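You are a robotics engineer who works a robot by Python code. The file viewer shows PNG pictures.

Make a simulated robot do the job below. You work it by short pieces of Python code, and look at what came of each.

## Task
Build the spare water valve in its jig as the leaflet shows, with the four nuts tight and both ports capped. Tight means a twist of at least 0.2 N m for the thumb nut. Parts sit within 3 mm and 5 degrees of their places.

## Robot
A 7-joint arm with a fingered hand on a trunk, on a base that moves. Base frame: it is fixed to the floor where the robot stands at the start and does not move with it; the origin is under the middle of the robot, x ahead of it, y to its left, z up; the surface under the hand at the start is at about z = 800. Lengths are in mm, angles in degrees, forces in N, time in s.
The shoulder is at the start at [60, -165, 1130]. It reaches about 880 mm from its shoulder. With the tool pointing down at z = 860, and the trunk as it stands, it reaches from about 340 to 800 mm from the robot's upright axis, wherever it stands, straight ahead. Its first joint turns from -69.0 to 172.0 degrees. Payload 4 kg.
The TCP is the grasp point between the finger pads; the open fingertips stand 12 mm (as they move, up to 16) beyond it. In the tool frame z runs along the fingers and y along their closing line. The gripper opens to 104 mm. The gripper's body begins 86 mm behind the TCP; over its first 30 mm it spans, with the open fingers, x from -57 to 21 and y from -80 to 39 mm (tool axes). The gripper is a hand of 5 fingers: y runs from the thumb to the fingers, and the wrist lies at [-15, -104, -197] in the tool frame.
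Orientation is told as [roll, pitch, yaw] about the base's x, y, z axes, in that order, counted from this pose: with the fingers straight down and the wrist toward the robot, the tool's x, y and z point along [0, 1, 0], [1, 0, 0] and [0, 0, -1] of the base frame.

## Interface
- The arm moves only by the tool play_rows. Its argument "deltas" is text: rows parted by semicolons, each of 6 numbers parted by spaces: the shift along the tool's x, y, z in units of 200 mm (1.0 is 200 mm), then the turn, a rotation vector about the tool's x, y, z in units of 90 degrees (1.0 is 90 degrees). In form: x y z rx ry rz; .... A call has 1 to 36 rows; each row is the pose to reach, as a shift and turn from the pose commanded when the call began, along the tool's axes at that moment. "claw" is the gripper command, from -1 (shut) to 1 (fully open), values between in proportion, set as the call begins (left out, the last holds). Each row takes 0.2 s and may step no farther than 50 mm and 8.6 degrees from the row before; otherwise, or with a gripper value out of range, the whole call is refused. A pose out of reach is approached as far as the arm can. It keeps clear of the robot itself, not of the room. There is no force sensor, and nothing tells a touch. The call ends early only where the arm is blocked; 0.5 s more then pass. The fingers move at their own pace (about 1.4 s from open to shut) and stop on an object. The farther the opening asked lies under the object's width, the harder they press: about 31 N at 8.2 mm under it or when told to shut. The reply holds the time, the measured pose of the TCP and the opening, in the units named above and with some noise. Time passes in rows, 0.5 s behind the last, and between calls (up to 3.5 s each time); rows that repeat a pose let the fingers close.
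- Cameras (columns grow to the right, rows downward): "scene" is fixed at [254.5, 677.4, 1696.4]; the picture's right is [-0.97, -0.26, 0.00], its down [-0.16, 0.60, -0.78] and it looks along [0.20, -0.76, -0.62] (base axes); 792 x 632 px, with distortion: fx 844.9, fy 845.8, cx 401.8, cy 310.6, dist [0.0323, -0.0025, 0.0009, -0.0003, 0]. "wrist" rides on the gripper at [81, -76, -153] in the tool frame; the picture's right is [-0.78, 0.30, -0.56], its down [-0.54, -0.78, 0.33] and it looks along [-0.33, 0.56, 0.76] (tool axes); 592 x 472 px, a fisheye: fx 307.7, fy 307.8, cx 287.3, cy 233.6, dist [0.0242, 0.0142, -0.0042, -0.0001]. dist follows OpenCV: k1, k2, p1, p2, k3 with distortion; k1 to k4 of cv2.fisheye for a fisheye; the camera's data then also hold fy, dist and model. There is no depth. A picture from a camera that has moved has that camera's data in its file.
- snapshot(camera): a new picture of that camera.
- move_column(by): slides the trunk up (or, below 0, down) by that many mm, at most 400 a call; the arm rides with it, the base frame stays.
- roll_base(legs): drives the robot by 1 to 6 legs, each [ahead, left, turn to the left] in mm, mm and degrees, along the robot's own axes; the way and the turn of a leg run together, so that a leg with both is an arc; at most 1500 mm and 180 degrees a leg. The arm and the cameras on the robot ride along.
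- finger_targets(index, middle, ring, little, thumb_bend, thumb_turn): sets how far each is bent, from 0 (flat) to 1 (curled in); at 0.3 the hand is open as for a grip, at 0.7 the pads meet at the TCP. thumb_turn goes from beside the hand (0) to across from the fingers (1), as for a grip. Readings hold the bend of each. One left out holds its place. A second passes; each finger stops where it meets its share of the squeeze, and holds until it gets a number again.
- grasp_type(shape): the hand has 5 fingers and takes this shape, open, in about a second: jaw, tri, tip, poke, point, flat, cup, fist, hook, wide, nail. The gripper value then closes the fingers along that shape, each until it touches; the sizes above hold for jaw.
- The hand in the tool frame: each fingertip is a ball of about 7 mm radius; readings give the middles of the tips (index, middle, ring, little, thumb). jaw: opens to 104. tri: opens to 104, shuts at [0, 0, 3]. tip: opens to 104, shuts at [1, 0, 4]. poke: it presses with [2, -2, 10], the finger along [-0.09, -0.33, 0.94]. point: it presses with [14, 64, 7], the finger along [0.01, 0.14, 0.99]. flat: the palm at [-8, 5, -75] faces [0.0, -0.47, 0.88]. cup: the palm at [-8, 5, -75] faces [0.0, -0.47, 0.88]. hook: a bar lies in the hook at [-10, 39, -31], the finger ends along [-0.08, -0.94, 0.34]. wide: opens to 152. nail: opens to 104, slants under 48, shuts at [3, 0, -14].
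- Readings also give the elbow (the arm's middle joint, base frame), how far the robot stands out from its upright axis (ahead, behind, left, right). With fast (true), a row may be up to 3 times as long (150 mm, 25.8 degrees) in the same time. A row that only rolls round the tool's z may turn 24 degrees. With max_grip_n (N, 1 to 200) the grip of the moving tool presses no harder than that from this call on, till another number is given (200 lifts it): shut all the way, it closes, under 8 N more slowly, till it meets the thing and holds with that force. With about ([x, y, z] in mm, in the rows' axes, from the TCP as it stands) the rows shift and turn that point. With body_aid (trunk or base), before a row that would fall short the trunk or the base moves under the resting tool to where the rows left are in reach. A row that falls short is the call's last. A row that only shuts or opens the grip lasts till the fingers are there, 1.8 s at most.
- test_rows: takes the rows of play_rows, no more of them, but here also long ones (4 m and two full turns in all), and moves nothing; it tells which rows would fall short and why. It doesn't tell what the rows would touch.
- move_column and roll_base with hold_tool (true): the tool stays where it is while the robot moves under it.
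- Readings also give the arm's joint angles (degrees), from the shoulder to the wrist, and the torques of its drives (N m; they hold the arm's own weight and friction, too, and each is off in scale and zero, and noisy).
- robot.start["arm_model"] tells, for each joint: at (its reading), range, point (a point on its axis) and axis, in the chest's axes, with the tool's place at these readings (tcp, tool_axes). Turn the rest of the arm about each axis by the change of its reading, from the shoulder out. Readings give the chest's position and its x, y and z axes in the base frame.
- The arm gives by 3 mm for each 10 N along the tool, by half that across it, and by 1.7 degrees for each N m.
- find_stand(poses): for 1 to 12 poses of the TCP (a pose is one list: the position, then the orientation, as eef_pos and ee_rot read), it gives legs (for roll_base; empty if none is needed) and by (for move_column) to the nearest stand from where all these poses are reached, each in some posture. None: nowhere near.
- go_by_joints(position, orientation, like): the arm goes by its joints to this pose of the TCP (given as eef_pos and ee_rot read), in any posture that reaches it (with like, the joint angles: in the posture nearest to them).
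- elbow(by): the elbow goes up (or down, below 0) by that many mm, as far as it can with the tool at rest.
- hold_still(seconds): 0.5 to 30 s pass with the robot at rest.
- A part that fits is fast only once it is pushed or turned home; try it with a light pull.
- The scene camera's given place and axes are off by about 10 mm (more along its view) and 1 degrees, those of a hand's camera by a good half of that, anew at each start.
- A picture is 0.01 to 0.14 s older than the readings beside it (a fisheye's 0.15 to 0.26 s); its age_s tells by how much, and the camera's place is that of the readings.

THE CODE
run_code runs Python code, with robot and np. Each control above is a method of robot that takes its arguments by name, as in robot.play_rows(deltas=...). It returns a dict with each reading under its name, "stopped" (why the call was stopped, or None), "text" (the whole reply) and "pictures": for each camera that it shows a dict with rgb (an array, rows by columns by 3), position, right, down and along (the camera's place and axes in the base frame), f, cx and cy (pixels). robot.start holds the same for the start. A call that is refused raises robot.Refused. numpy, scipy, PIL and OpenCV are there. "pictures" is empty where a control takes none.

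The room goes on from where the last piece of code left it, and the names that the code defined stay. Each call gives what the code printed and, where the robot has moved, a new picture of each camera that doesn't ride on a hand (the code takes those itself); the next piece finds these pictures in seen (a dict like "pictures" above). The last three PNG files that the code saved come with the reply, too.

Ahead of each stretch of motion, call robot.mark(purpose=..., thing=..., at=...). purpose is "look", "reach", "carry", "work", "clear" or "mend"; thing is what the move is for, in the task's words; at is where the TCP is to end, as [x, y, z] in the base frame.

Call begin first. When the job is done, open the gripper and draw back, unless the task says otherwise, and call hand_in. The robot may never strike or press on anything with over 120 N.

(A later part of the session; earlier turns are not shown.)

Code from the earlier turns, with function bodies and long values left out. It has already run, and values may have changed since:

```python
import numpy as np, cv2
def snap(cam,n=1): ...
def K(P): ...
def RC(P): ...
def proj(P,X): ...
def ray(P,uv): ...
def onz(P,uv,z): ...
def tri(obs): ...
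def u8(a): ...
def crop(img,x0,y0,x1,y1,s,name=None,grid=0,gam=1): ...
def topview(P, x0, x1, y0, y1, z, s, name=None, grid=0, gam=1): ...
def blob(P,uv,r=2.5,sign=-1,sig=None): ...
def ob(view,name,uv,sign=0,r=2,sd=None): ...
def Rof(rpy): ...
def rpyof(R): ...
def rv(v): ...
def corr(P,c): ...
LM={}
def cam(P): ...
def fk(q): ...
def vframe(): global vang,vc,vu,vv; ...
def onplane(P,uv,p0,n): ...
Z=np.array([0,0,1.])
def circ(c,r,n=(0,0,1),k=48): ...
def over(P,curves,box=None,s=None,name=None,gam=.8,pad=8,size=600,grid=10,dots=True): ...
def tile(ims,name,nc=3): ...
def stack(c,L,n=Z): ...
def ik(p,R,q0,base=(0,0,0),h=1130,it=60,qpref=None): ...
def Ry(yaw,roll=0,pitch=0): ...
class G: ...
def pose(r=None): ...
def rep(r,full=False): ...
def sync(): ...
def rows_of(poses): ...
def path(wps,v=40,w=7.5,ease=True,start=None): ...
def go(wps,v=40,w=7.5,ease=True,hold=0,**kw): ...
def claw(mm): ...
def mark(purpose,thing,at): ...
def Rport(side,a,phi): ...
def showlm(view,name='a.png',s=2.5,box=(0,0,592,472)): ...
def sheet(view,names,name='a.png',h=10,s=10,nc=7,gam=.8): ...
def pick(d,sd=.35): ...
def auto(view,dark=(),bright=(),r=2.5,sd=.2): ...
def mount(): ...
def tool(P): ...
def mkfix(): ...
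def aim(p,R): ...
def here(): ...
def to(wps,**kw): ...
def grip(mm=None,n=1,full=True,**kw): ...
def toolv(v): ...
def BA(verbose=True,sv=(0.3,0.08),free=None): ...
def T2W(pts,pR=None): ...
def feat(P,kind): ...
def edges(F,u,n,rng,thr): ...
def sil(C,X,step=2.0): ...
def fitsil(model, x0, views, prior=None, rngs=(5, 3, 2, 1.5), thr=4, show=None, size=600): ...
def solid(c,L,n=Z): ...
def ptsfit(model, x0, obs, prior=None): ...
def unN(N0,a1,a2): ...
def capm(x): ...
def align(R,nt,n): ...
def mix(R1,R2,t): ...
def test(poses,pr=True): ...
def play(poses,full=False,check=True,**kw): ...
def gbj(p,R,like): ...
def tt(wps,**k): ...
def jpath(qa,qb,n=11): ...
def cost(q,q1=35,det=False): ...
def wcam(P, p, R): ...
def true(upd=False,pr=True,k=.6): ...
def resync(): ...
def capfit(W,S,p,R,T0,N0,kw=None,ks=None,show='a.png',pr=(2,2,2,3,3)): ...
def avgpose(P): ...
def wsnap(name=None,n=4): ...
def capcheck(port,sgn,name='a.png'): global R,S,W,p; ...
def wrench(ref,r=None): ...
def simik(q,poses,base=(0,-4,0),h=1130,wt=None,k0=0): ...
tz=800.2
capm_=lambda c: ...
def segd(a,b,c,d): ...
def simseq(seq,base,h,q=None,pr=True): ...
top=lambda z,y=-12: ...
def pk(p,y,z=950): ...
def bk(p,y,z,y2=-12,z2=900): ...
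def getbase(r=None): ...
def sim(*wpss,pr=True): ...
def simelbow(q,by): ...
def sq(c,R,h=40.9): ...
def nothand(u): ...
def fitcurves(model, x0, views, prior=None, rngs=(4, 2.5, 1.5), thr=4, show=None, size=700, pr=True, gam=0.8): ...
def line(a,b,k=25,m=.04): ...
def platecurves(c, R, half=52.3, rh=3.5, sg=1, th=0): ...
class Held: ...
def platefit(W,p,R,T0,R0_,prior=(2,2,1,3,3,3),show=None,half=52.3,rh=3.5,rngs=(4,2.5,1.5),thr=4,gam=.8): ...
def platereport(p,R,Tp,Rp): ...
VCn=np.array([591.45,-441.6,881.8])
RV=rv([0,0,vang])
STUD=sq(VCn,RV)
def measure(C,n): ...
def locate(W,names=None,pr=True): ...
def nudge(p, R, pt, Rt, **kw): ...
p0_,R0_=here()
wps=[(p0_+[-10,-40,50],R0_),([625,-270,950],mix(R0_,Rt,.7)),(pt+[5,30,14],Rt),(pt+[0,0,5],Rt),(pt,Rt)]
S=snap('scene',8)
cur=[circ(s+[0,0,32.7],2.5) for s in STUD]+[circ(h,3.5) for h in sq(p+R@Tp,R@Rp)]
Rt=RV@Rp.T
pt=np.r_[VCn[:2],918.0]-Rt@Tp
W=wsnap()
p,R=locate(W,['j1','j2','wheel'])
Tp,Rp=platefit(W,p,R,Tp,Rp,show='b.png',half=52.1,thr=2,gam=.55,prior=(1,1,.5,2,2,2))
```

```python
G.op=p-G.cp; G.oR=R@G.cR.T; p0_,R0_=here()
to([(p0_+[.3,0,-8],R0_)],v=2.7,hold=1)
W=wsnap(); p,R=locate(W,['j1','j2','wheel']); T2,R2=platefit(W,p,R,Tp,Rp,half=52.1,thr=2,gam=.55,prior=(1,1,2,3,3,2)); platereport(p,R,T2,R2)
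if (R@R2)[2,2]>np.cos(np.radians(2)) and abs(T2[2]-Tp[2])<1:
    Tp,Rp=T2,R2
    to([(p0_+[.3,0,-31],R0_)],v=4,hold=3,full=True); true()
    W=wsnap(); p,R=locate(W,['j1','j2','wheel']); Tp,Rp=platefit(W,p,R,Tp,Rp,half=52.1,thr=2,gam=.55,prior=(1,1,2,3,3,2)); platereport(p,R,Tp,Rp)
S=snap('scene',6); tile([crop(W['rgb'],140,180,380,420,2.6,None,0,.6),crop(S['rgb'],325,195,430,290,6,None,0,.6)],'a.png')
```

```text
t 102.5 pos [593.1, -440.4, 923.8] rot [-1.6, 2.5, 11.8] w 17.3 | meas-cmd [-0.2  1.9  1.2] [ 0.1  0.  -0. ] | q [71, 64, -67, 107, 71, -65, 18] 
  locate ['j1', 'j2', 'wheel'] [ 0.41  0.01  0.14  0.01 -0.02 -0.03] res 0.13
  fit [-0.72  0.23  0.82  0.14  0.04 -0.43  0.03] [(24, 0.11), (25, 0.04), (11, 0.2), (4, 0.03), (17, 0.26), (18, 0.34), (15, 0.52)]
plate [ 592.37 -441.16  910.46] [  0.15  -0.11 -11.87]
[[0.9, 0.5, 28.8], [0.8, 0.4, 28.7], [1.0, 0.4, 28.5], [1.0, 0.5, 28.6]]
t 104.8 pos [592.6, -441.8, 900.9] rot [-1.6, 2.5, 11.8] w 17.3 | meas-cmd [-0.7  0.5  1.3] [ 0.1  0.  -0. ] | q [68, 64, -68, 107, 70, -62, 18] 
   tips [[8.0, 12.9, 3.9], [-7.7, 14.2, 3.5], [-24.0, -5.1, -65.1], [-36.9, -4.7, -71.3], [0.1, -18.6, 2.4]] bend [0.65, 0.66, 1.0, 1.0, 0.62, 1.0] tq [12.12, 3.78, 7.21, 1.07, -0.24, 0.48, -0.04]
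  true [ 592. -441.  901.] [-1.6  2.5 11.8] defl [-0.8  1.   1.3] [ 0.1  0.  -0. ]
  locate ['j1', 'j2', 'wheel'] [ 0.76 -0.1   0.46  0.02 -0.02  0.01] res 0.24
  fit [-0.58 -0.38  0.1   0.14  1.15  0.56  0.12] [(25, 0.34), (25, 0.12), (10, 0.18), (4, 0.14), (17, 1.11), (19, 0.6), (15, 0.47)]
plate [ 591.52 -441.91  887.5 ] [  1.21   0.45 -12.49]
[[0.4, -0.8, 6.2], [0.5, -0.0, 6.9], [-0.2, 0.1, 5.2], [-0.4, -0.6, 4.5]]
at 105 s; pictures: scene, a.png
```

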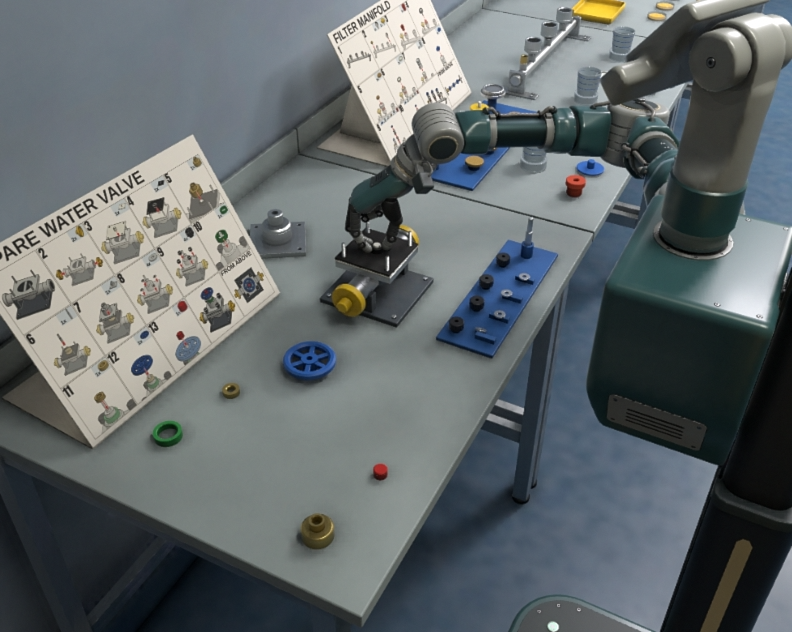

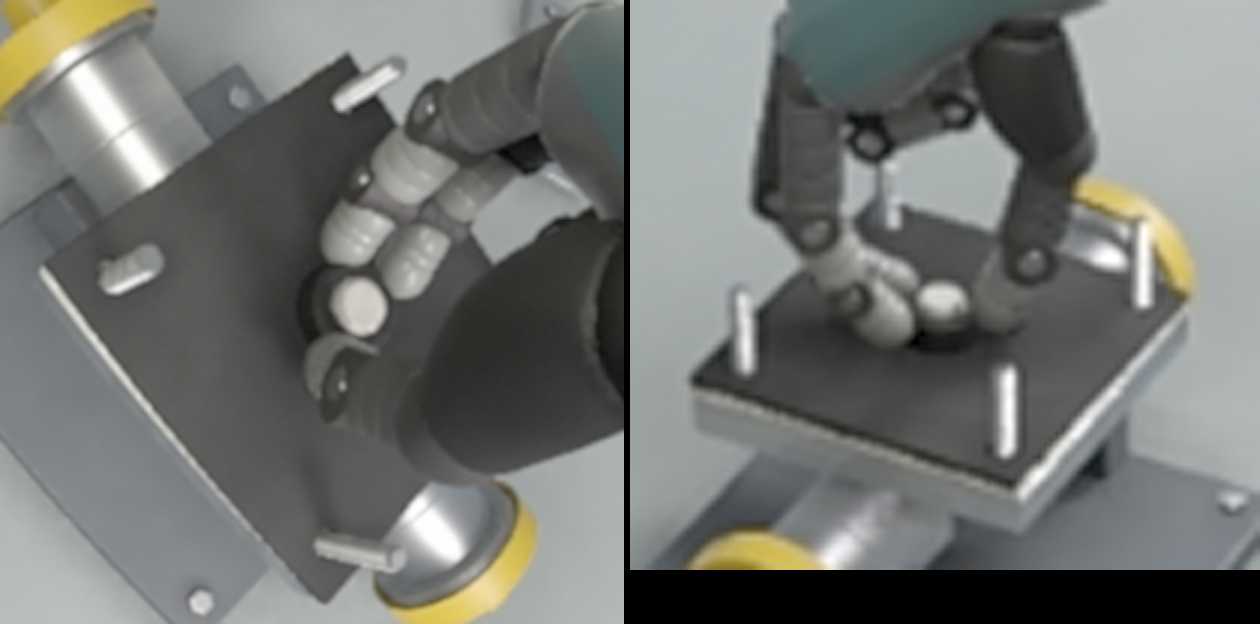

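```python
to([(p0_+[.3,0,-33.5],R0_)],v=2); true()
mark('clear','black backing sheet',p0_+[0,0,20])
grip(32,n=1)
compL=[(0,20.3),(20,20.3),(21.5,19)]
x=fitsil(lambda x:[solid([x[0],x[1],tz],[(0,x[2]),(x[3]-1.5,x[2]),(x[3],x[2]-1.5)])],[520,66,20.3,21.5],[(cam('S0'),'yellow',1,lambda u:u[:,1]>523)],prior=[5,5,1,1],thr=2)
comp=np.r_[x[:2],tz]; RC_=Ry(15)
p1,R1=here()
wps=[(p1+[0,0,45],R1),([585,-340,955],RC_),(comp+[0,-30,100],RC_),(comp+[0,0,52],RC_)]
sim(wps,[(comp+[0,0,17],RC_)],bk(comp,15,960,15,905))
mark('reach','brass compressor',comp+[0,0,18])
go([aim(*wps[0])],v=22,ease=False)
to(wps[1:],v=42,hold=3,claw=claw(56),full=True); p,R=true(True)
W=wsnap('W14'); S=snap('scene',8)
x=fitsil(lambda x:[solid([x[0],x[1],tz],[(0,x[2]),(x[3]-1.5,x[2]),(x[3],x[2]-1.5)])],[*comp[:2],20.3,21.5],[(cam(W),'yellow',1,nothand),(cam('S0'),'yellow',.5,lambda u:u[:,1]>523)],prior=[5,5,1,1],thr=2)
tile([over(cam(W),stack([x[0],x[1],tz],[(0,x[2]),(x[3],x[2]),(x[3],9.5),(32.5,9.5),(32.5,5.5)]),size=650),crop(S['rgb'],325,205,430,290,6,None,0,.6)],'a.png')
```

```text
t 105.5 pos [593.2, -442.3, 901.1] rot [-1.7, 2.3, 11.8] w 17.5 | meas-cmd [-0.1  0.   4. ] [ 0.  -0.2 -0. ] | q [68, 64, -68, 106, 69, -62, 18] 
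  true [ 593.4 -442.   901. ] [-1.6  2.3 11.8] defl [0.5 0.1 3.9] [ 0.1 -0.2 -0. ]
t 107.0 pos [593.1, -441.8, 901.4] rot [-1.5, 2.1, 11.8] w 34.7 | meas-cmd [-0.2  0.5  4.3] [ 0.2 -0.3 -0. ] | q [68, 64, -68, 107, 69, -62, 18] 
   tips [[7.8, 21.9, 2.8], [-8.5, 23.3, 4.2], [-25.0, -7.0, -58.1], [-37.3, -7.9, -63.4], [0.0, -25.0, 1.4]] bend [0.59, 0.58, 0.97, 0.97, 0.56, 1.0] tq [10.28, 3.14, 5.55, 0.58, -0.29, 0.68, -0.01]
  fit [519.35  67.38  20.19  21.48] [(48, 0.05)]
  0      [68, -5, -89, 104, 33, -91, 78] margin j2 18  elbz 1013 sp 193
  1      [66, -5, -92, 102, 30, -87, 79] margin j2 18  elbz 997 sp 344
  2      [61, 65, -60, 106, 73, -60, 12] margin j6 15  elbz 1017 sp 187
t 108.0 pos [594.4, -441.7, 942.4] rot [-1.6, 2.5, 11.7] w 34.4 | meas-cmd [1.1 0.6 0.3] [ 0.1  0.  -0.1] | q [72, 64, -65, 107, 73, -68, 18] 
t 112.4 pos [520.2, 67.7, 851.7] rot [-0.1, -0.1, 15.1] w 52.9 | meas-cmd [ 0.4  0.6 -0.5] [-0.1 -0.1  0. ] | q [71, -6, -91, 104, 35, -90, 80] 
   tips [[8.9, 33.6, 3.0], [-7.4, 34.4, 4.1], [-24.9, -6.8, -55.3], [-36.7, -9.0, -61.7], [0.4, -35.0, 2.4]] bend [0.49, 0.48, 0.95, 0.96, 0.49, 1.0] tq [13.63, -1.73, 7.52, 2.58, -0.85, 0.08, -0.05]
  true [520.2  67.9 850.7] [-0.1 -0.1 15.1] defl [ 0.9  0.5 -1.5] [-0.1 -0.1  0.1]
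  fit [519.31  66.88  20.43  21.23] [(47, 0.16), (48, 0.16)]
at 112 s; pictures: scene, a.png
```

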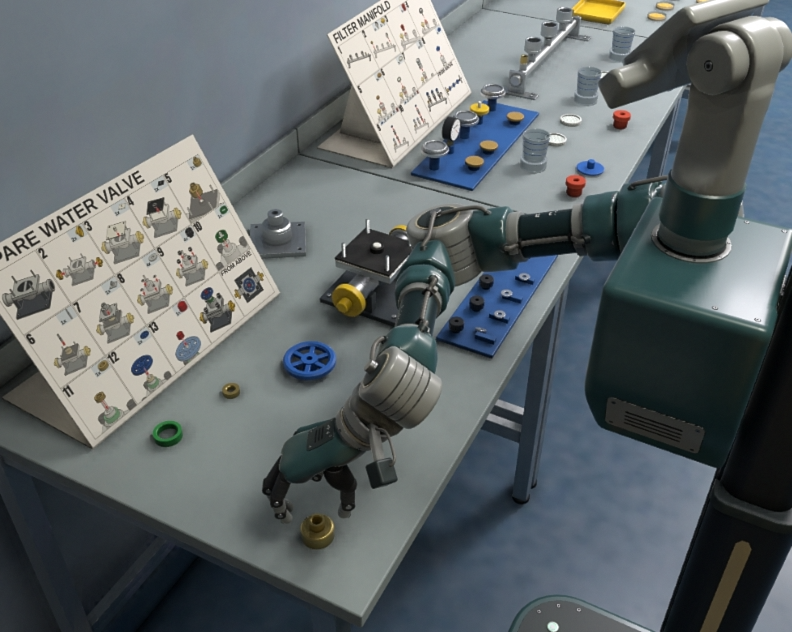

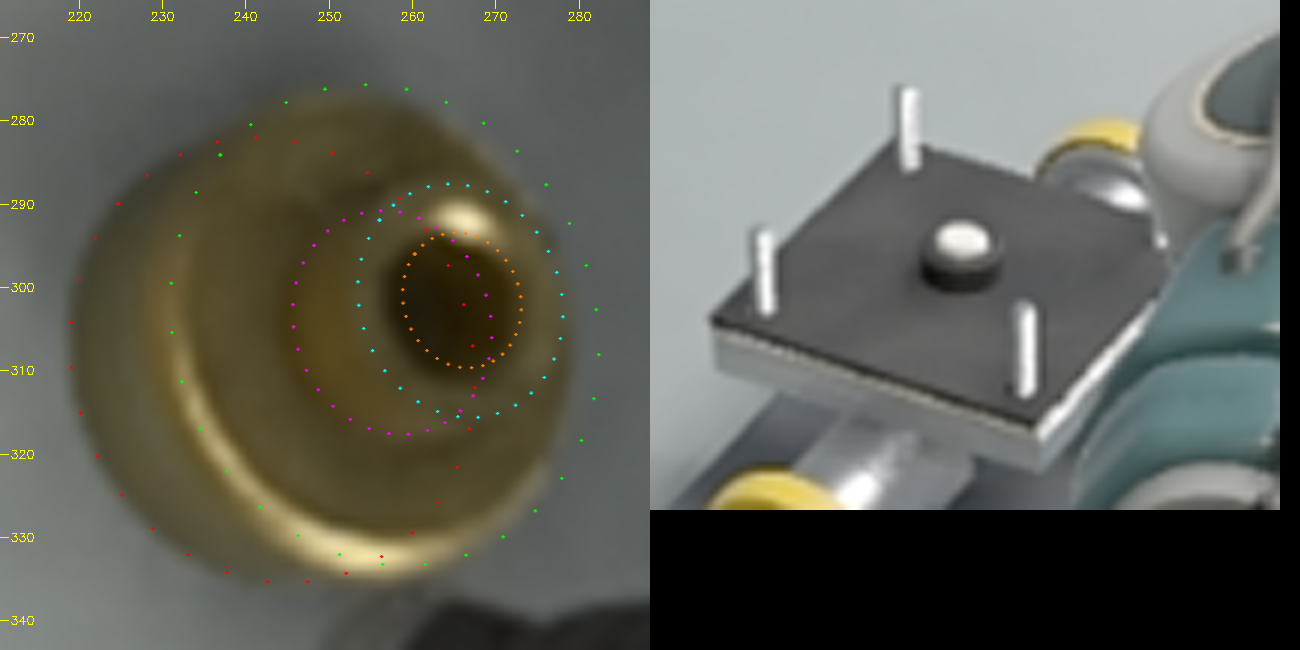

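```python
comp=np.array([519.3,67.0,tz]); gC=comp+[0,0,15.7]
to([(gC,RC_)],v=12,hold=2); true(True)
r=grip(35,n=1,max_grip_n=7); play([(G.cp,G.cR)]*2,True,max_grip_n=13); p,R=true(True)
W=wsnap()
compS=[(0,20.2),(18,20.2),(20,18.5),(31,9)]
def objfit(W,p,R,T0,N0,shape,kind,pr=(2,2,.5,1.5,1.5),show=None,S=None,ks=None,thr=2,rngs=(3,2,1.5),kw=nothand):
    un=lambda x:(T0+x[:3],unN(N0,x[3],x[4]))
    vs=[(wcam(W,p,R),kind,1,kw)]+([(cam(S),kind,.5,ks)] if S is not None else [])
    x=fitsil(lambda x:[solid(p+R@un(x)[0],shape,R@un(x)[1])],np.zeros(5),vs,prior=pr,show=show,rngs=rngs,thr=thr,size=500)
    return un(x)
T1,N1=objfit(W,p,R,R.T@(comp-p),R.T@Z,compS,'yellow',pr=(2,2,.2,.2,.2),show='a.png'); print(T1,N1)
```

```text
t 113.9 pos [519.0, 67.2, 816.0] rot [-0.1, 0.0, 15.0] w 52.9 | meas-cmd [-0.2  0.8 -0.8] [-0.1 -0.1 -0. ] | q [66, -5, -92, 103, 30, -88, 79] 
  true [519.   66.8 816.2] [-0. -0. 15.] defl [-0.3 -0.2  0.3] [-0. -0.  0.]
t 115.2 pos [519.0, 67.0, 816.0] rot [-0.1, 0.0, 15.0] w 36.5 | meas-cmd [-0.2  0.6 -0.8] [-0.1 -0.1 -0. ] | q [66, -5, -92, 103, 30, -88, 79] 
   tips [[9.0, 24.7, 4.7], [-7.9, 24.9, 3.8], [-25.1, -6.6, -60.4], [-36.3, -6.6, -66.5], [0.2, -26.6, 2.6]] bend [0.56, 0.56, 0.99, 0.99, 0.56, 1.0] tq [13.57, -3.26, 7.4, 2.95, -0.78, 0.07, -0.06]
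t 116.1 pos [519.0, 67.2, 815.9] rot [-0.1, -0.1, 15.1] w 36.9 | meas-cmd [-0.2  0.8 -0.9] [-0.1 -0.2  0.1] | q [66, -5, -92, 103, 30, -88, 79] 
   tips [[9.0, 24.7, 4.7], [-7.9, 24.9, 3.8], [-25.8, -5.2, -65.2], [-36.7, -5.6, -70.7], [0.2, -26.6, 2.6]] bend [0.56, 0.56, 1.0, 1.0, 0.56, 1.0] tq [13.37, -3.04, 7.72, 3.39, -0.82, 0.09, 0.03]
  true [519.   66.8 816.1] [-0.  -0.1 15.1] defl [-0.1 -0.1  0. ] [ 0.  -0.1  0.1]
  fit [ 0.79 -0.2   0.01 -0.    0.  ] [(27, 0.08)]
[ 0.92  0.09 15.93] [-0.  0. -1.]
at 116 s; pictures: scene, a.png
```

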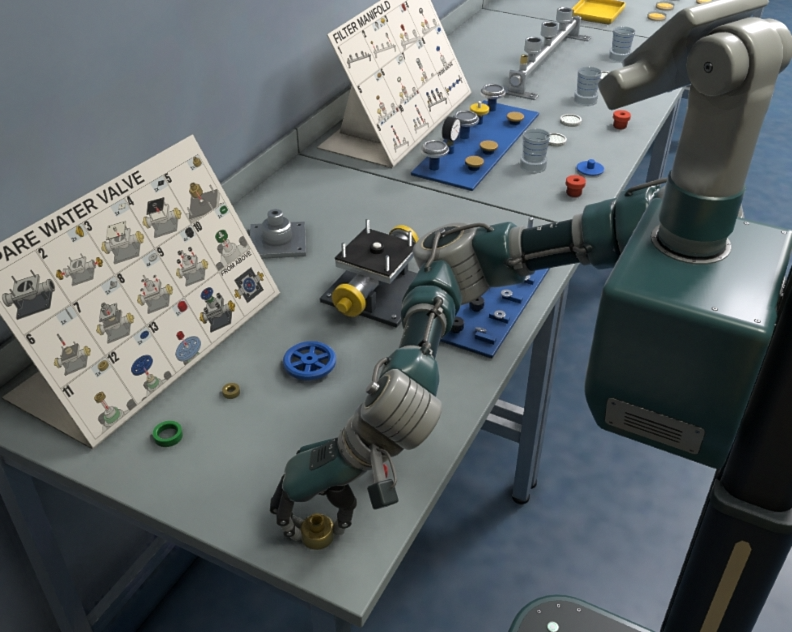

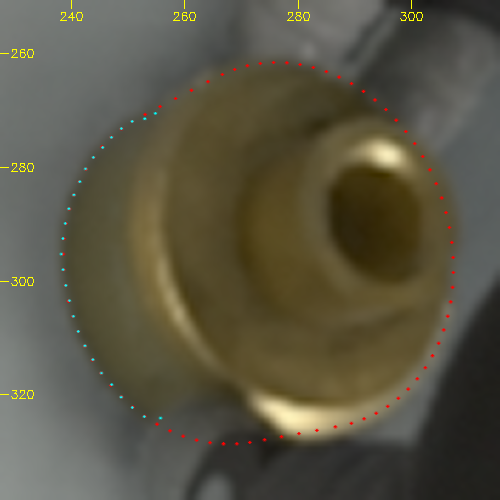

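```python
mark('carry','brass compressor',VCn+[0,0,22])
p0_,R0_=here(); Rt=align(Ry(5),N1,Z); pt=np.r_[VCn[:2],904]-Rt@T1
go([aim(p0_+[0,0,14],R0_)],v=8,ease=False,full=True)
to([(p0_+[10,-60,80],R0_),([575,-300,955],Rt),(pt+[0,10,32],Rt),(pt+[0,0,12],Rt),(pt,Rt)],v=36,hold=4,full=True); true()
W=wsnap('W15'); p,R=locate(W,['j1','j2','j4','wheel','bon']); S=snap('scene',8)
T1,N1=objfit(W,p,R,T1,N1,compS,'yellow',pr=(1,1,.5,1,1),S=S,kw=None); print(T1,N1,p+R@T1-VCn)
cur=stack(p+R@T1,[(0,20.2),(31,9.5),(31,6.2)],R@N1)+[circ(VCn+[0,0,5.6],11),circ(VCn+[0,0,15.6],11)]
tile([over(wcam(W,p,R),cur,size=650,gam=.6),over(cam(S),cur,size=650,gam=.6)],'a.png')
```

```text
t 117.0 pos [519.8, 66.1, 830.2] rot [0.0, 0.0, 15.1] w 35.4 | meas-cmd [ 0.6 -0.3 -0.6] [-0.  -0.1  0.1] | q [67, -5, -91, 104, 31, -90, 78] 
   tips [[9.0, 24.7, 4.7], [-7.9, 24.9, 3.8], [-25.1, -4.5, -65.6], [-36.7, -5.6, -70.7], [0.2, -26.6, 2.6]] bend [0.56, 0.56, 1.0, 1.0, 0.57, 1.0] tq [14.19, -3.7, 8.04, 2.77, -0.89, 0.15, -0.01]
t 122.1 pos [590.6, -441.3, 921.5] rot [-0.1, 0.1, 4.9] w 34.9 | meas-cmd [-1.   1.7  0.9] [-0.1  0.1 -0. ] | q [68, 66, -65, 110, 66, -64, 28] 
   tips [[9.0, 24.7, 4.7], [-7.9, 24.9, 3.8], [-25.4, -7.7, -55.8], [-35.6, -7.8, -61.2], [0.5, -25.0, 3.1]] bend [0.57, 0.56, 0.95, 0.96, 0.57, 1.0] tq [12.89, 4.35, 8.16, 0.97, -0.41, 0.47, -0.03]
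  true [ 590.8 -441.3  921.4] [-0.1  0.1  4.9] defl [-0.6  1.2  1.4] [-0.1  0.2 -0.1]
  locate ['j1', 'j2', 'j4', 'wheel'] [-1.42 -1.03 -0.02 -0.04  0.05 -0.  ] res 0.27
  fit [-0.11  0.01 -0.04  0.06  0.  ] [(4, 0.75)]
[ 0.81  0.1  15.89] [-0.  0. -1.] [-2.03  0.03 23.65]
at 122 s; pictures: scene, a.png
```

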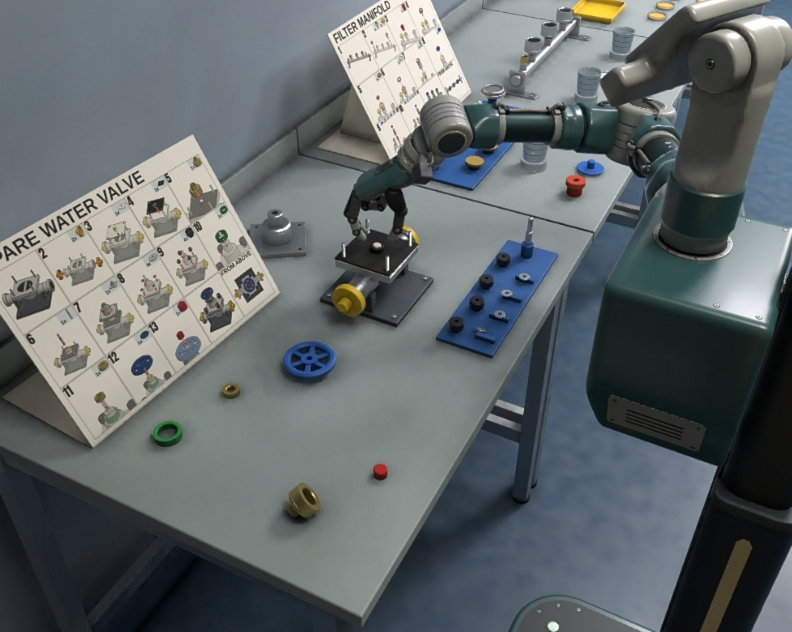

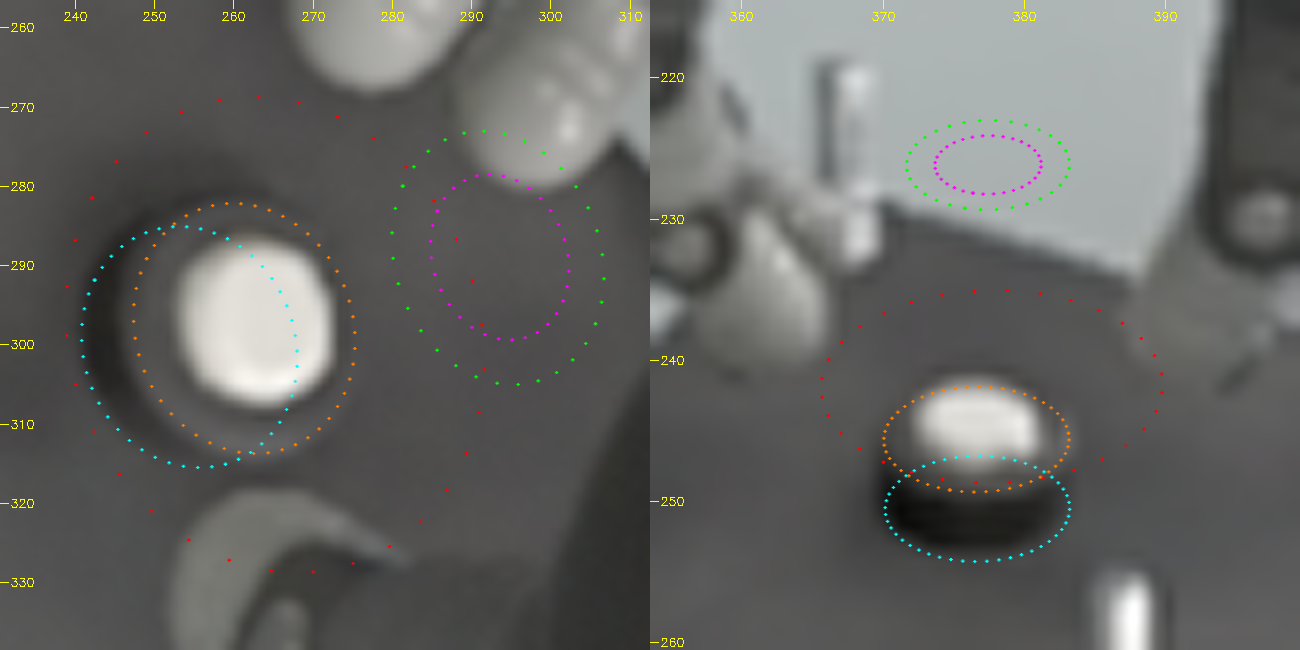

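```python
S=snap('scene',16)
crop(S['rgb'],280,477,328,525,18,'a.png',5,.6);
print(onz(cam(S),(303,502),815))
```

```text
[[550.58  33.89 815.  ]]
at 122 s; pictures: a.png
```

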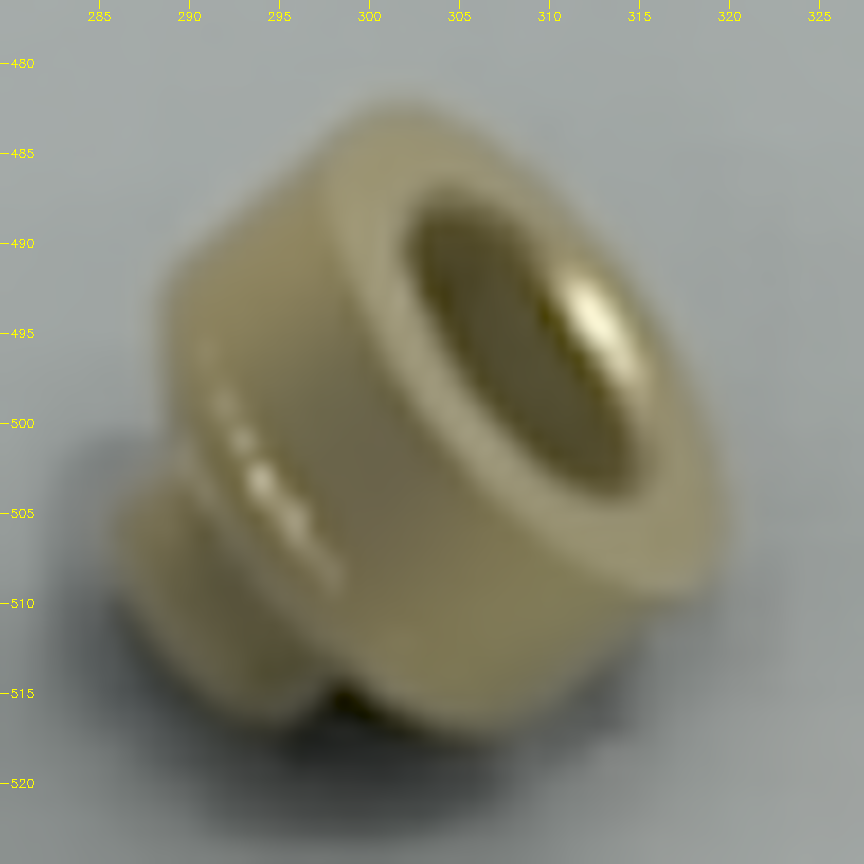

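```python
cs=cam(S)
def cpose(x):
    az,el=np.radians(x[2]),np.radians(x[3]); n=np.array([np.cos(az)*np.cos(el),np.sin(az)*np.cos(el),-np.sin(el)])
    # rests on the shoulder fillet
    z=tz+18.3*np.cos(el)+17.8*np.sin(el)+2.0
    return np.array([x[0],x[1],z+x[4]]),n
def cm(x):
    c,n=cpose(x); return stack(c,[(0,20.2),(0,12.3),(18,20.2),(30.5,9.3)],n)
x=ptsfit(cm,[545,30,20,40,0],[(cs,0,[(301.5,482),(309,487.3),(317.5,496.5),(320.3,505),(316.5,509.6),(309,506.5),(301.5,498),(297.3,487.5)]),(cs,1,[(304.5,487),(302,490),(305.5,498),(313,504.3),(315.3,501)]),(cs,2,[(288.6,494),(306,517.3),(300,515.3)]),(cs,3,[(285.7,506),(288.3,512.5),(294,517)])],prior=[50,50,50,10,.7])
cb,cn=cpose(x); print(cb,cn,cb+10*cn,'neck low',(cb+30.5*cn)[2]-9.3*np.cos(np.radians(x[3])))
over(cs,cm(x),size=500,name='a.png',gam=.6); xC=x
hh=np.r_[cn[:2],0];hh/=np.linalg.norm(hh)
def Rtilt(h,t):
    # closing line horizontal across h; t>0 leans the wrist toward h with the index side up
    y=np.cross(Z,h); z=-Z*np.cos(np.radians(t))-h*np.sin(np.radians(t)); return np.stack([np.cross(y,z),y,z],1)
g=cb+10*cn; p1,R1=here()
for t in (40,48):
    Ra=Rtilt(hh,t); print(t,rpyof(Ra),Ra[:,0]); Rb=Rtilt(hh,-50)
    sim([(p1+[0,0,40],R1),([570,-250,970],mix(R1,Ra,.5)),(g-50*Ra[:,2],Ra),(g,Ra)],[(g+[0,0,50],Ra),(g+[0,-20,50],Rtilt(hh,0)),(g+[0,-30,30],Rb),(g+[0,-30,0],Rb)],[(g+[0,-30,50],Rb),(g+[0,-30,20],Ry(25))])
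```

```text
ptsfit [542.54  32.45  32.73  39.64   0.31] rms 0.57
[542.54  32.45 827.96] [ 0.65  0.42 -0.64] [549.02  36.62 821.58] neck low 801.3415240141652
40 [ 40.     0.   122.73] [-0.64 -0.41  0.64]
  0      [54, -10, -84, 59, 83, -109, -51] margin j2 0 err 492 elbz 942 sp 205
  1      [39, 19, -63, 108, 67, -51, -88] margin j2 0 err 64 elbz 885 sp 206
  2      [24, -12, -47, 108, 1, -97, 14] margin j2 11  elbz 834 sp 203
48 [ 48.     0.   122.73] [-0.56 -0.36  0.74]
  0      [-66, -23, 147, 144, 164, -91, 172] margin j1 0 err 705 elbz 944 sp 206
  1      [23, -23, 147, 144, 164, -115, 172] margin j1 0 err 690 elbz 835 sp 431
  2      [-66, -23, -147, 2, -164, -115, 172] margin j1 0 err 898 elbz 836 sp 341
at 122 s; pictures: a.png
```

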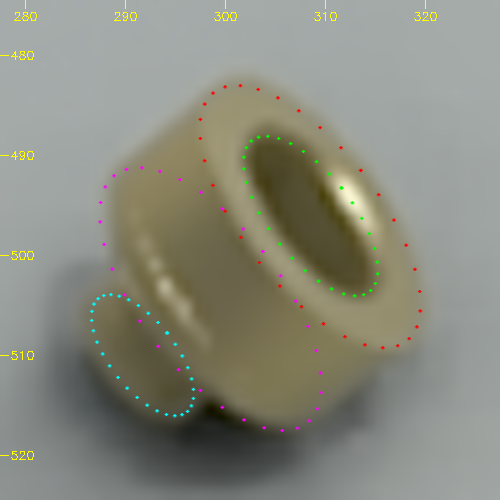

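```python
b,h=getbase(); q_=np.array(G.r['joint angles'])
up=simik(q_,path([(p1+[0,0,50],R1)],start=(p1,R1)),b,h)[-1][0]
for hd,xy in ((8,(97,-107)),(20,(97,-107)),(32,(97,-107)),(15,(100,-30))):
  for t in (44,):
    Ra=Rtilt(hh,t); Rm=Ry(85); Rb=Ry(50,-52); g2=np.array([560,10,820])
    print(hd,xy,t)
    simseq([('a',[(g+[10,-60,130],mix(Ry(hd+17),Ra,.6)),(g-50*Ra[:,2],Ra),(g,Ra)]),('b',[(g+[0,0,45],Ra),(g2+[0,0,50],Rm),(g2+[0,0,30],Rb),(g2,Rb)]),('c',[(g2+[0,0,50],Rb),(g2+[0,0,30],Ry(25))]),('d',bk(g2,25,960,15,905))],(*xy,hd),h,q=up)
```

```text
8 (97, -107) 44
  a      [76, -23, -79, 2, 105, -115, -94] margin j2 0 err 38 elbz 1037 sp 222
  b      [60, 14, -97, 114, -1, -104, 34] margin j2 0 err 159 elbz 967 sp 272
  c      [47, 23, -60, 119, 26, -94, 53] margin j6 8  elbz 925 sp 285
  d      [-15, 64, 29, 115, 69, -74, 5] margin j6 8  elbz 943 sp 144
20 (97, -107) 44
  a      [65, 17, -70, 51, 115, -105, -52] margin j6 5  elbz 999 sp 272
  b      [58, 26, -94, 121, -2, -108, 37] margin j6 6  elbz 967 sp 285
  c      [45, 38, -56, 126, 28, -94, 60] margin j6 3  elbz 944 sp 289
  d      [36, 121, -66, 117, 98, -21, 8] margin j4 6  elbz 960 sp 200
32 (97, -107) 44
  a      [61, 35, -68, 64, 119, -100, -48] margin j6 10  elbz 999 sp 337
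  b      [53, 39, -89, 127, -4, -112, 39] margin j6 2  elbz 968 sp 306
  c      [40, 54, -51, 133, 31, -91, 68] margin j6 0 err 4 elbz 976 sp 303
  d      [54, 133, -87, 117, 106, -22, -4] margin j4 1  elbz 992 sp 270
15 (100, -30) 44
  a      [64, 22, -72, 59, 116, -107, -53] margin j6 4  elbz 996 sp 290
  b      [50, 35, -89, 129, -9, -103, 29] margin j6 6  elbz 950 sp 280
  c      [39, 45, -51, 131, 32, -89, 54] margin j6 8  elbz 948 sp 279
  d      [43, 115, -68, 106, 114, -29, -17] margin j4 7  elbz 963 sp 229
at 122 s; pictures: none, as the robot has not moved
```

```python
mark('mend','brass compressor',g)
to([(p1+[0,0,50],R1)],v=25)
def roll(legs,**k):
    r=robot.roll_base(legs=legs,**k); G.r=r; resync(); rep(r); print(r['robot x, y, heading'],r['chest position'])
roll([[0,0,34]])
rep(robot.grasp_type(shape='tip'),True)
Ra=Rtilt(hh,44); p,R=here()
wps=[(g+[30,-45,125],mix(R,Ra,.6)),(g-62*Ra[:,2],Ra)]
o=sim(wps,[(g,Ra)])
to(wps,v=35,hold=3,claw=claw(60),full=True); p,R=true(True); print(G.r['elbow'])
W=wsnap(); S=snap('scene',8); cw=cam(W)
tile([over(cw,cm(xC),size=650,gam=.6,pad=25),over(cam(S),cm(xC),size=650,gam=.6,pad=60)],'a.png')
```

```text
t 123.0 pos [590.2, -440.4, 971.0] rot [-0.1, 0.1, 4.7] w 34.9 | meas-cmd [-1.4  2.6  0.4] [-0.1  0.1 -0.2] | q [73, 65, -62, 110, 71, -71, 27] 
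t 125.2 pos [693.9, -113.1, 971.9] rot [-0.1, 0.2, 38.0] w 34.9 | meas-cmd [-0.7  0.1 -0.5] [-0.  0. -0.] | q [73, 65, -62, 110, 71, -71, 27] 
[94.4, -105.1, 21.1] [98.9, -105.1, 1134.1]
t 126.1 pos [695.3, -112.6, 972.0] rot [-0.1, 0.2, 38.0] w 91.6 | meas-cmd [ 0.7  0.6 -0.4] [-0.  0. -0.] | q [73, 65, -62, 110, 71, -71, 27] 
   tips [[-0.3, 57.1, 3.3], [-8.1, -3.4, -43.0], [-25.4, -7.7, -55.8], [-35.6, -7.8, -61.2], [0.0, -59.2, 2.3]] bend [0.32, 0.91, 0.95, 0.96, 0.35, 0.98] tq [13.19, 3.86, 7.91, 0.82, -0.3, 0.54, -0.01]
  0      [71, 11, -69, 38, 115, -111, -54] margin j6 4  elbz 1030 sp 286
  1      [64, 19, -69, 53, 115, -105, -51] margin j6 7  elbz 996 sp 447
t 130.9 pos [586.0, 58.8, 865.0] rot [43.9, 0.0, 122.6] w 60.6 | meas-cmd [ 0.7 -1.1 -1.2] [ 0.1 -0.1 -0.1] | q [71, 11, -68, 39, 114, -111, -54] 
   tips [[-0.2, 36.4, 3.7], [-9.0, -3.4, -47.4], [-25.4, -7.7, -55.8], [-35.6, -7.8, -61.2], [0.1, -37.3, 3.5]] bend [0.46, 0.93, 0.95, 0.96, 0.46, 1.0] tq [20.14, 1.24, 5.18, 3.24, 0.86, -0.36, -0.05]
  true [585.5  58.7 864.4] [ 43.9   0.  122.6] defl [ 0.2 -1.2 -1.8] [ 0.  -0.1 -0.1]
[525.3, -163.9, 1031.5]
at 131 s; pictures: scene, a.png
```

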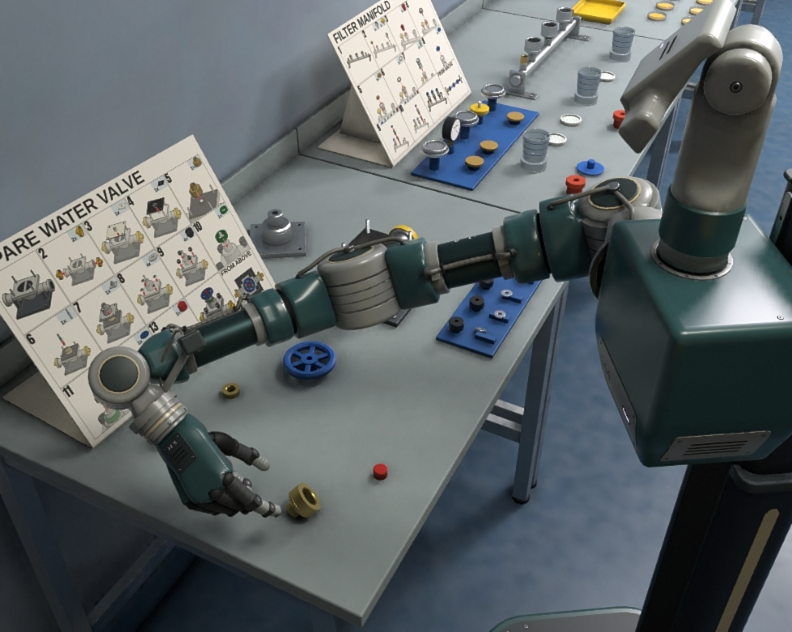

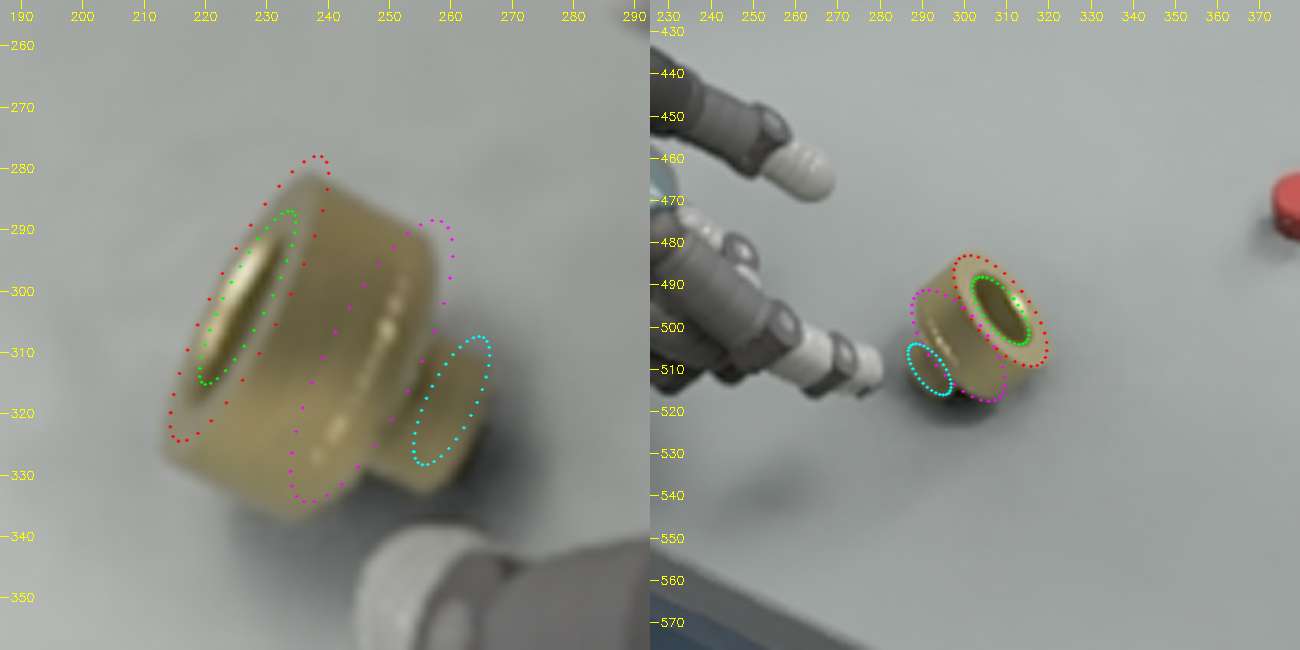

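```python
def csil(x):
    c,n=cpose(x); return [solid(c,[(0,20.2),(18,20.2),(20,18.3)],n)]
xw=fitsil(csil,xC+[1,-2.5,0,0,0],[(cw,'yellow',1,lambda u:(u[:,0]<246)|(u[:,1]<306))],prior=[5,5,5,1,.3],thr=2)
tips=T2W(G.r['fingertips'],(p,R))
tile([over(cw,cm(xw),size=500,gam=.6),over(cam(S),[circ(t,7,cam(S)['along']) for t in tips[[0,4]]],size=500,gam=.6),over(cw,stack(LM['red'],[(0,9),(-11,9)]),size=500,pad=12)],'a.png')
print(cpose(xw),cpose(xC))
```

```text
fit [544.05  30.2   31.75  38.63   0.25] [(65, 0.15)]
(array([544.05,  30.2 , 827.85]), array([ 0.66,  0.41, -0.62])) (array([542.54,  32.45, 827.96]), array([ 0.65,  0.42, -0.64]))
at 131 s; pictures: a.png
```

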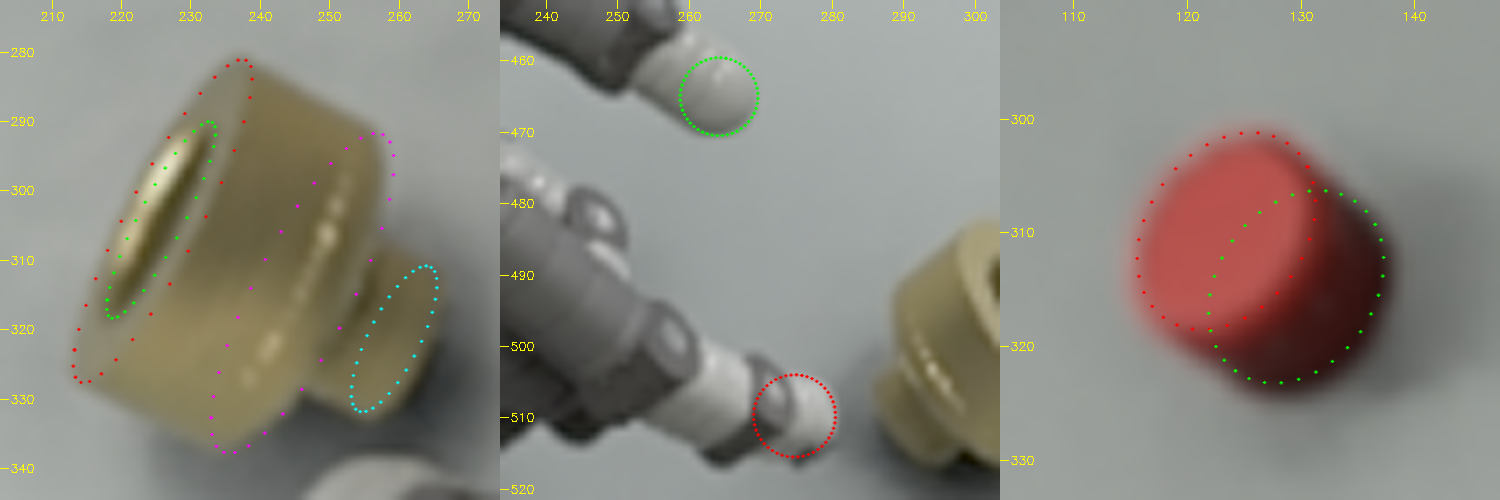

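```python
cb,cn=cpose(xw); hh=np.r_[cn[:2],0];hh/=np.linalg.norm(hh); Ra=Rtilt(hh,44)
g=cb+11*cn; gt=g-3.5*Ra[:,2]
mark('mend','brass compressor',gt)
to([(gt,Ra)],v=15,hold=3,claw=claw(54)); true(True)
grip(30,n=1,max_grip_n=7); play([(G.cp,G.cR)]*3,True,max_grip_n=22); p,R=true(True)
p0_,R0_=here(); T1=R.T@(cb-p); N1=R.T@cn
to([(p0_+[0,0,22],R0_)],v=8,hold=1,full=True); p,R=true(True)
W=wsnap(); S=snap('scene',6)
T1,N1=objfit(W,p,R,T1,N1,[(0,20.2),(18,20.2),(20,18.3)],'yellow',pr=(2,2,2,8,8),S=S,kw=None,show='a.png'); print(T1,N1,R@N1,T1+11*N1)
```

```text
t 132.8 pos [553.4, 35.9, 824.5] rot [44.1, -0.1, 121.8] w 53.8 | meas-cmd [ 0.1 -0.8 -0.1] [ 0.1  0.1 -0. ] | q [64, 19, -69, 53, 115, -105, -50] 
  true [552.6  35.8 823.9] [ 44.1  -0.1 121.8] defl [-0.9 -0.2  0.4] [0.  0.1 0. ]
t 133.9 pos [553.3, 36.0, 824.4] rot [44.1, -0.2, 121.8] w 39.2 | meas-cmd [ 0.  -0.7 -0.2] [ 0.1  0.1 -0. ] | q [64, 19, -69, 53, 115, -105, -50] 
   tips [[0.8, 25.4, 4.3], [-9.1, -4.2, -52.8], [-25.2, -6.5, -60.8], [-35.3, -8.4, -66.2], [-0.4, -26.7, 3.6]] bend [0.55, 0.97, 0.99, 0.99, 0.55, 1.0] tq [19.05, 2.19, 6.01, 3.08, 0.92, -0.46, -0.02]
t 134.7 pos [553.4, 35.8, 824.1] rot [44.1, -0.1, 121.8] w 36.1 | meas-cmd [ 0.1 -0.9 -0.5] [ 0.1  0.1 -0. ] | q [64, 19, -69, 53, 115, -105, -50] 
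   tips [[4.9, 24.8, 4.1], [-8.9, -3.3, -58.3], [-24.2, -5.7, -65.6], [-36.9, -5.0, -69.8], [-0.8, -23.9, 2.2]] bend [0.56, 1.0, 1.0, 1.0, 0.58, 1.0] tq [19.1, 1.9, 6.45, 3.42, 1.14, -0.4, 0.05]
  true [552.6  35.7 823.5] [ 44.1  -0.1 121.8] defl [-0.3 -0.2 -0.3] [0. 0. 0.]
t 136.3 pos [553.8, 35.9, 845.4] rot [44.1, -0.1, 121.8] w 34.0 | meas-cmd [ 0.5 -0.8 -1.2] [ 0.1  0.1 -0. ] | q [65, 20, -68, 56, 116, -106, -47] 
   tips [[-0.3, 24.3, 4.5], [-9.4, -1.7, -57.6], [-25.3, -3.7, -66.7], [-36.5, -5.7, -70.5], [0.7, -25.2, 2.3]] bend [0.56, 1.0, 1.0, 1.0, 0.57, 1.0] tq [19.41, 0.42, 6.57, 2.95, 1.16, -0.44, 0.01]
  true [553.7  36.3 845.8] [ 44.   -0.1 121.7] defl [1.  0.5 0.3] [ 0.1 -0.  -0.1]
  fit [ 0.41  1.77  2.38 -2.3  -4.62] [(86, 0.3), (61, 0.22)]
[10.75  1.57  6.31] [-0.99 -0.08 -0.13] [ 0.73  0.35 -0.59] [-0.12  0.67  4.83]
at 136 s; pictures: scene, a.png
```

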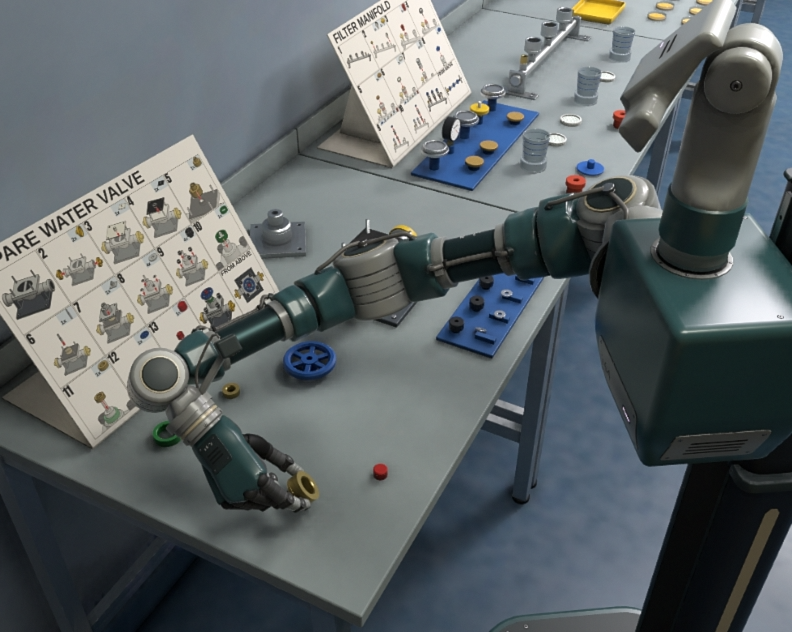

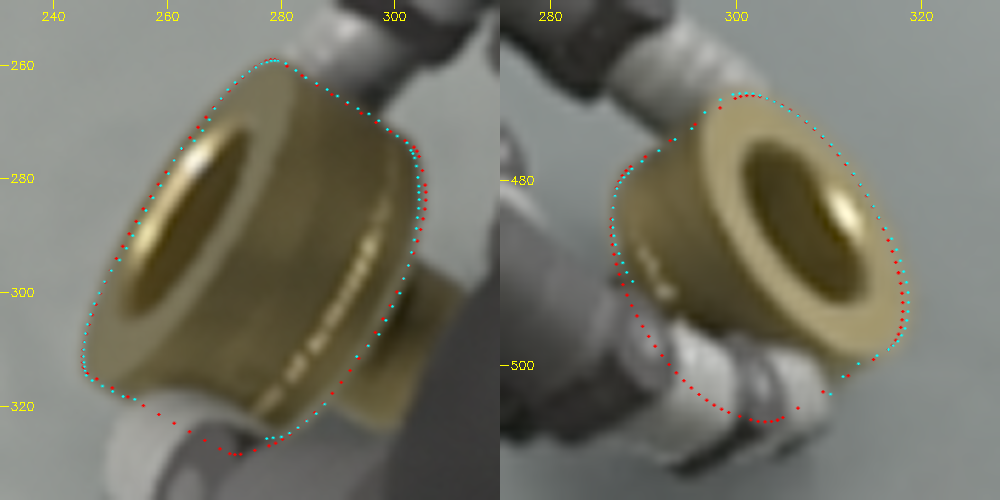

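```python
Rb=Ry(55,-56); g2=np.array([560,15,tz]); pc_=np.array([0,.5,4.2])
p0_,R0_=here()
wps=[(g2+[0,10,48],Ry(90,0)),(g2+[0,0,42],mix(Ry(90,0),Rb,.75)),(g2+[0,0,27]-Rb@pc_,Rb)]
o=sim(wps,[(g2+[0,0,11]-Rb@pc_,Rb)])
mark('mend','brass compressor',wps[-1][0])
to(wps,v=15,w=7,hold=2,full=True); p,R=true(True)
W=wsnap(); S=snap('scene',6)
T1,N1=objfit(W,p,R,T1,N1,[(0,20.2),(18,20.2),(20,18.3)],'yellow',pr=(2,2,2,12,12),kw=None,show='a.png',rngs=(5,3,2,1.5)); print(T1,N1,R@N1,T1+11*N1)
```

```text
0      [52, 28, -90, 124, -11, -108, 28] margin j6 7  elbz 948 sp 290
  1      [51, 28, -91, 122, -12, -106, 29] margin j6 9  elbz 942 sp 365
t 141.4 pos [558.4, 15.8, 829.7] rot [-56.0, 0.1, 55.4] w 34.3 | meas-cmd [ 1.6 -1.5 -0.7] [-0.   0.1  0.3] | q [54, 28, -91, 123, -9, -108, 28] 
   tips [[1.1, 25.0, 4.3], [-9.4, -1.7, -57.6], [-25.3, -3.7, -66.7], [-36.5, -5.7, -70.5], [0.0, -25.7, 2.4]] bend [0.56, 1.0, 1.0, 1.0, 0.57, 1.0] tq [12.54, 0.92, 6.16, 3.9, -1.44, -0.13, 0.03]
  true [557.9  15.6 829.6] [-56.    0.1  55.4] defl [ 1.  -1.   0.1] [-0.1  0.1  0.4]
  fit [-0.23 -0.51  1.23  1.76  3.13] [(70, 0.33)]
[10.51  1.05  7.54] [-0.99 -0.03 -0.1 ] [ 0.37 -0.29  0.88] [-0.42  0.75  6.39]
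at 141 s; pictures: scene, a.png
```

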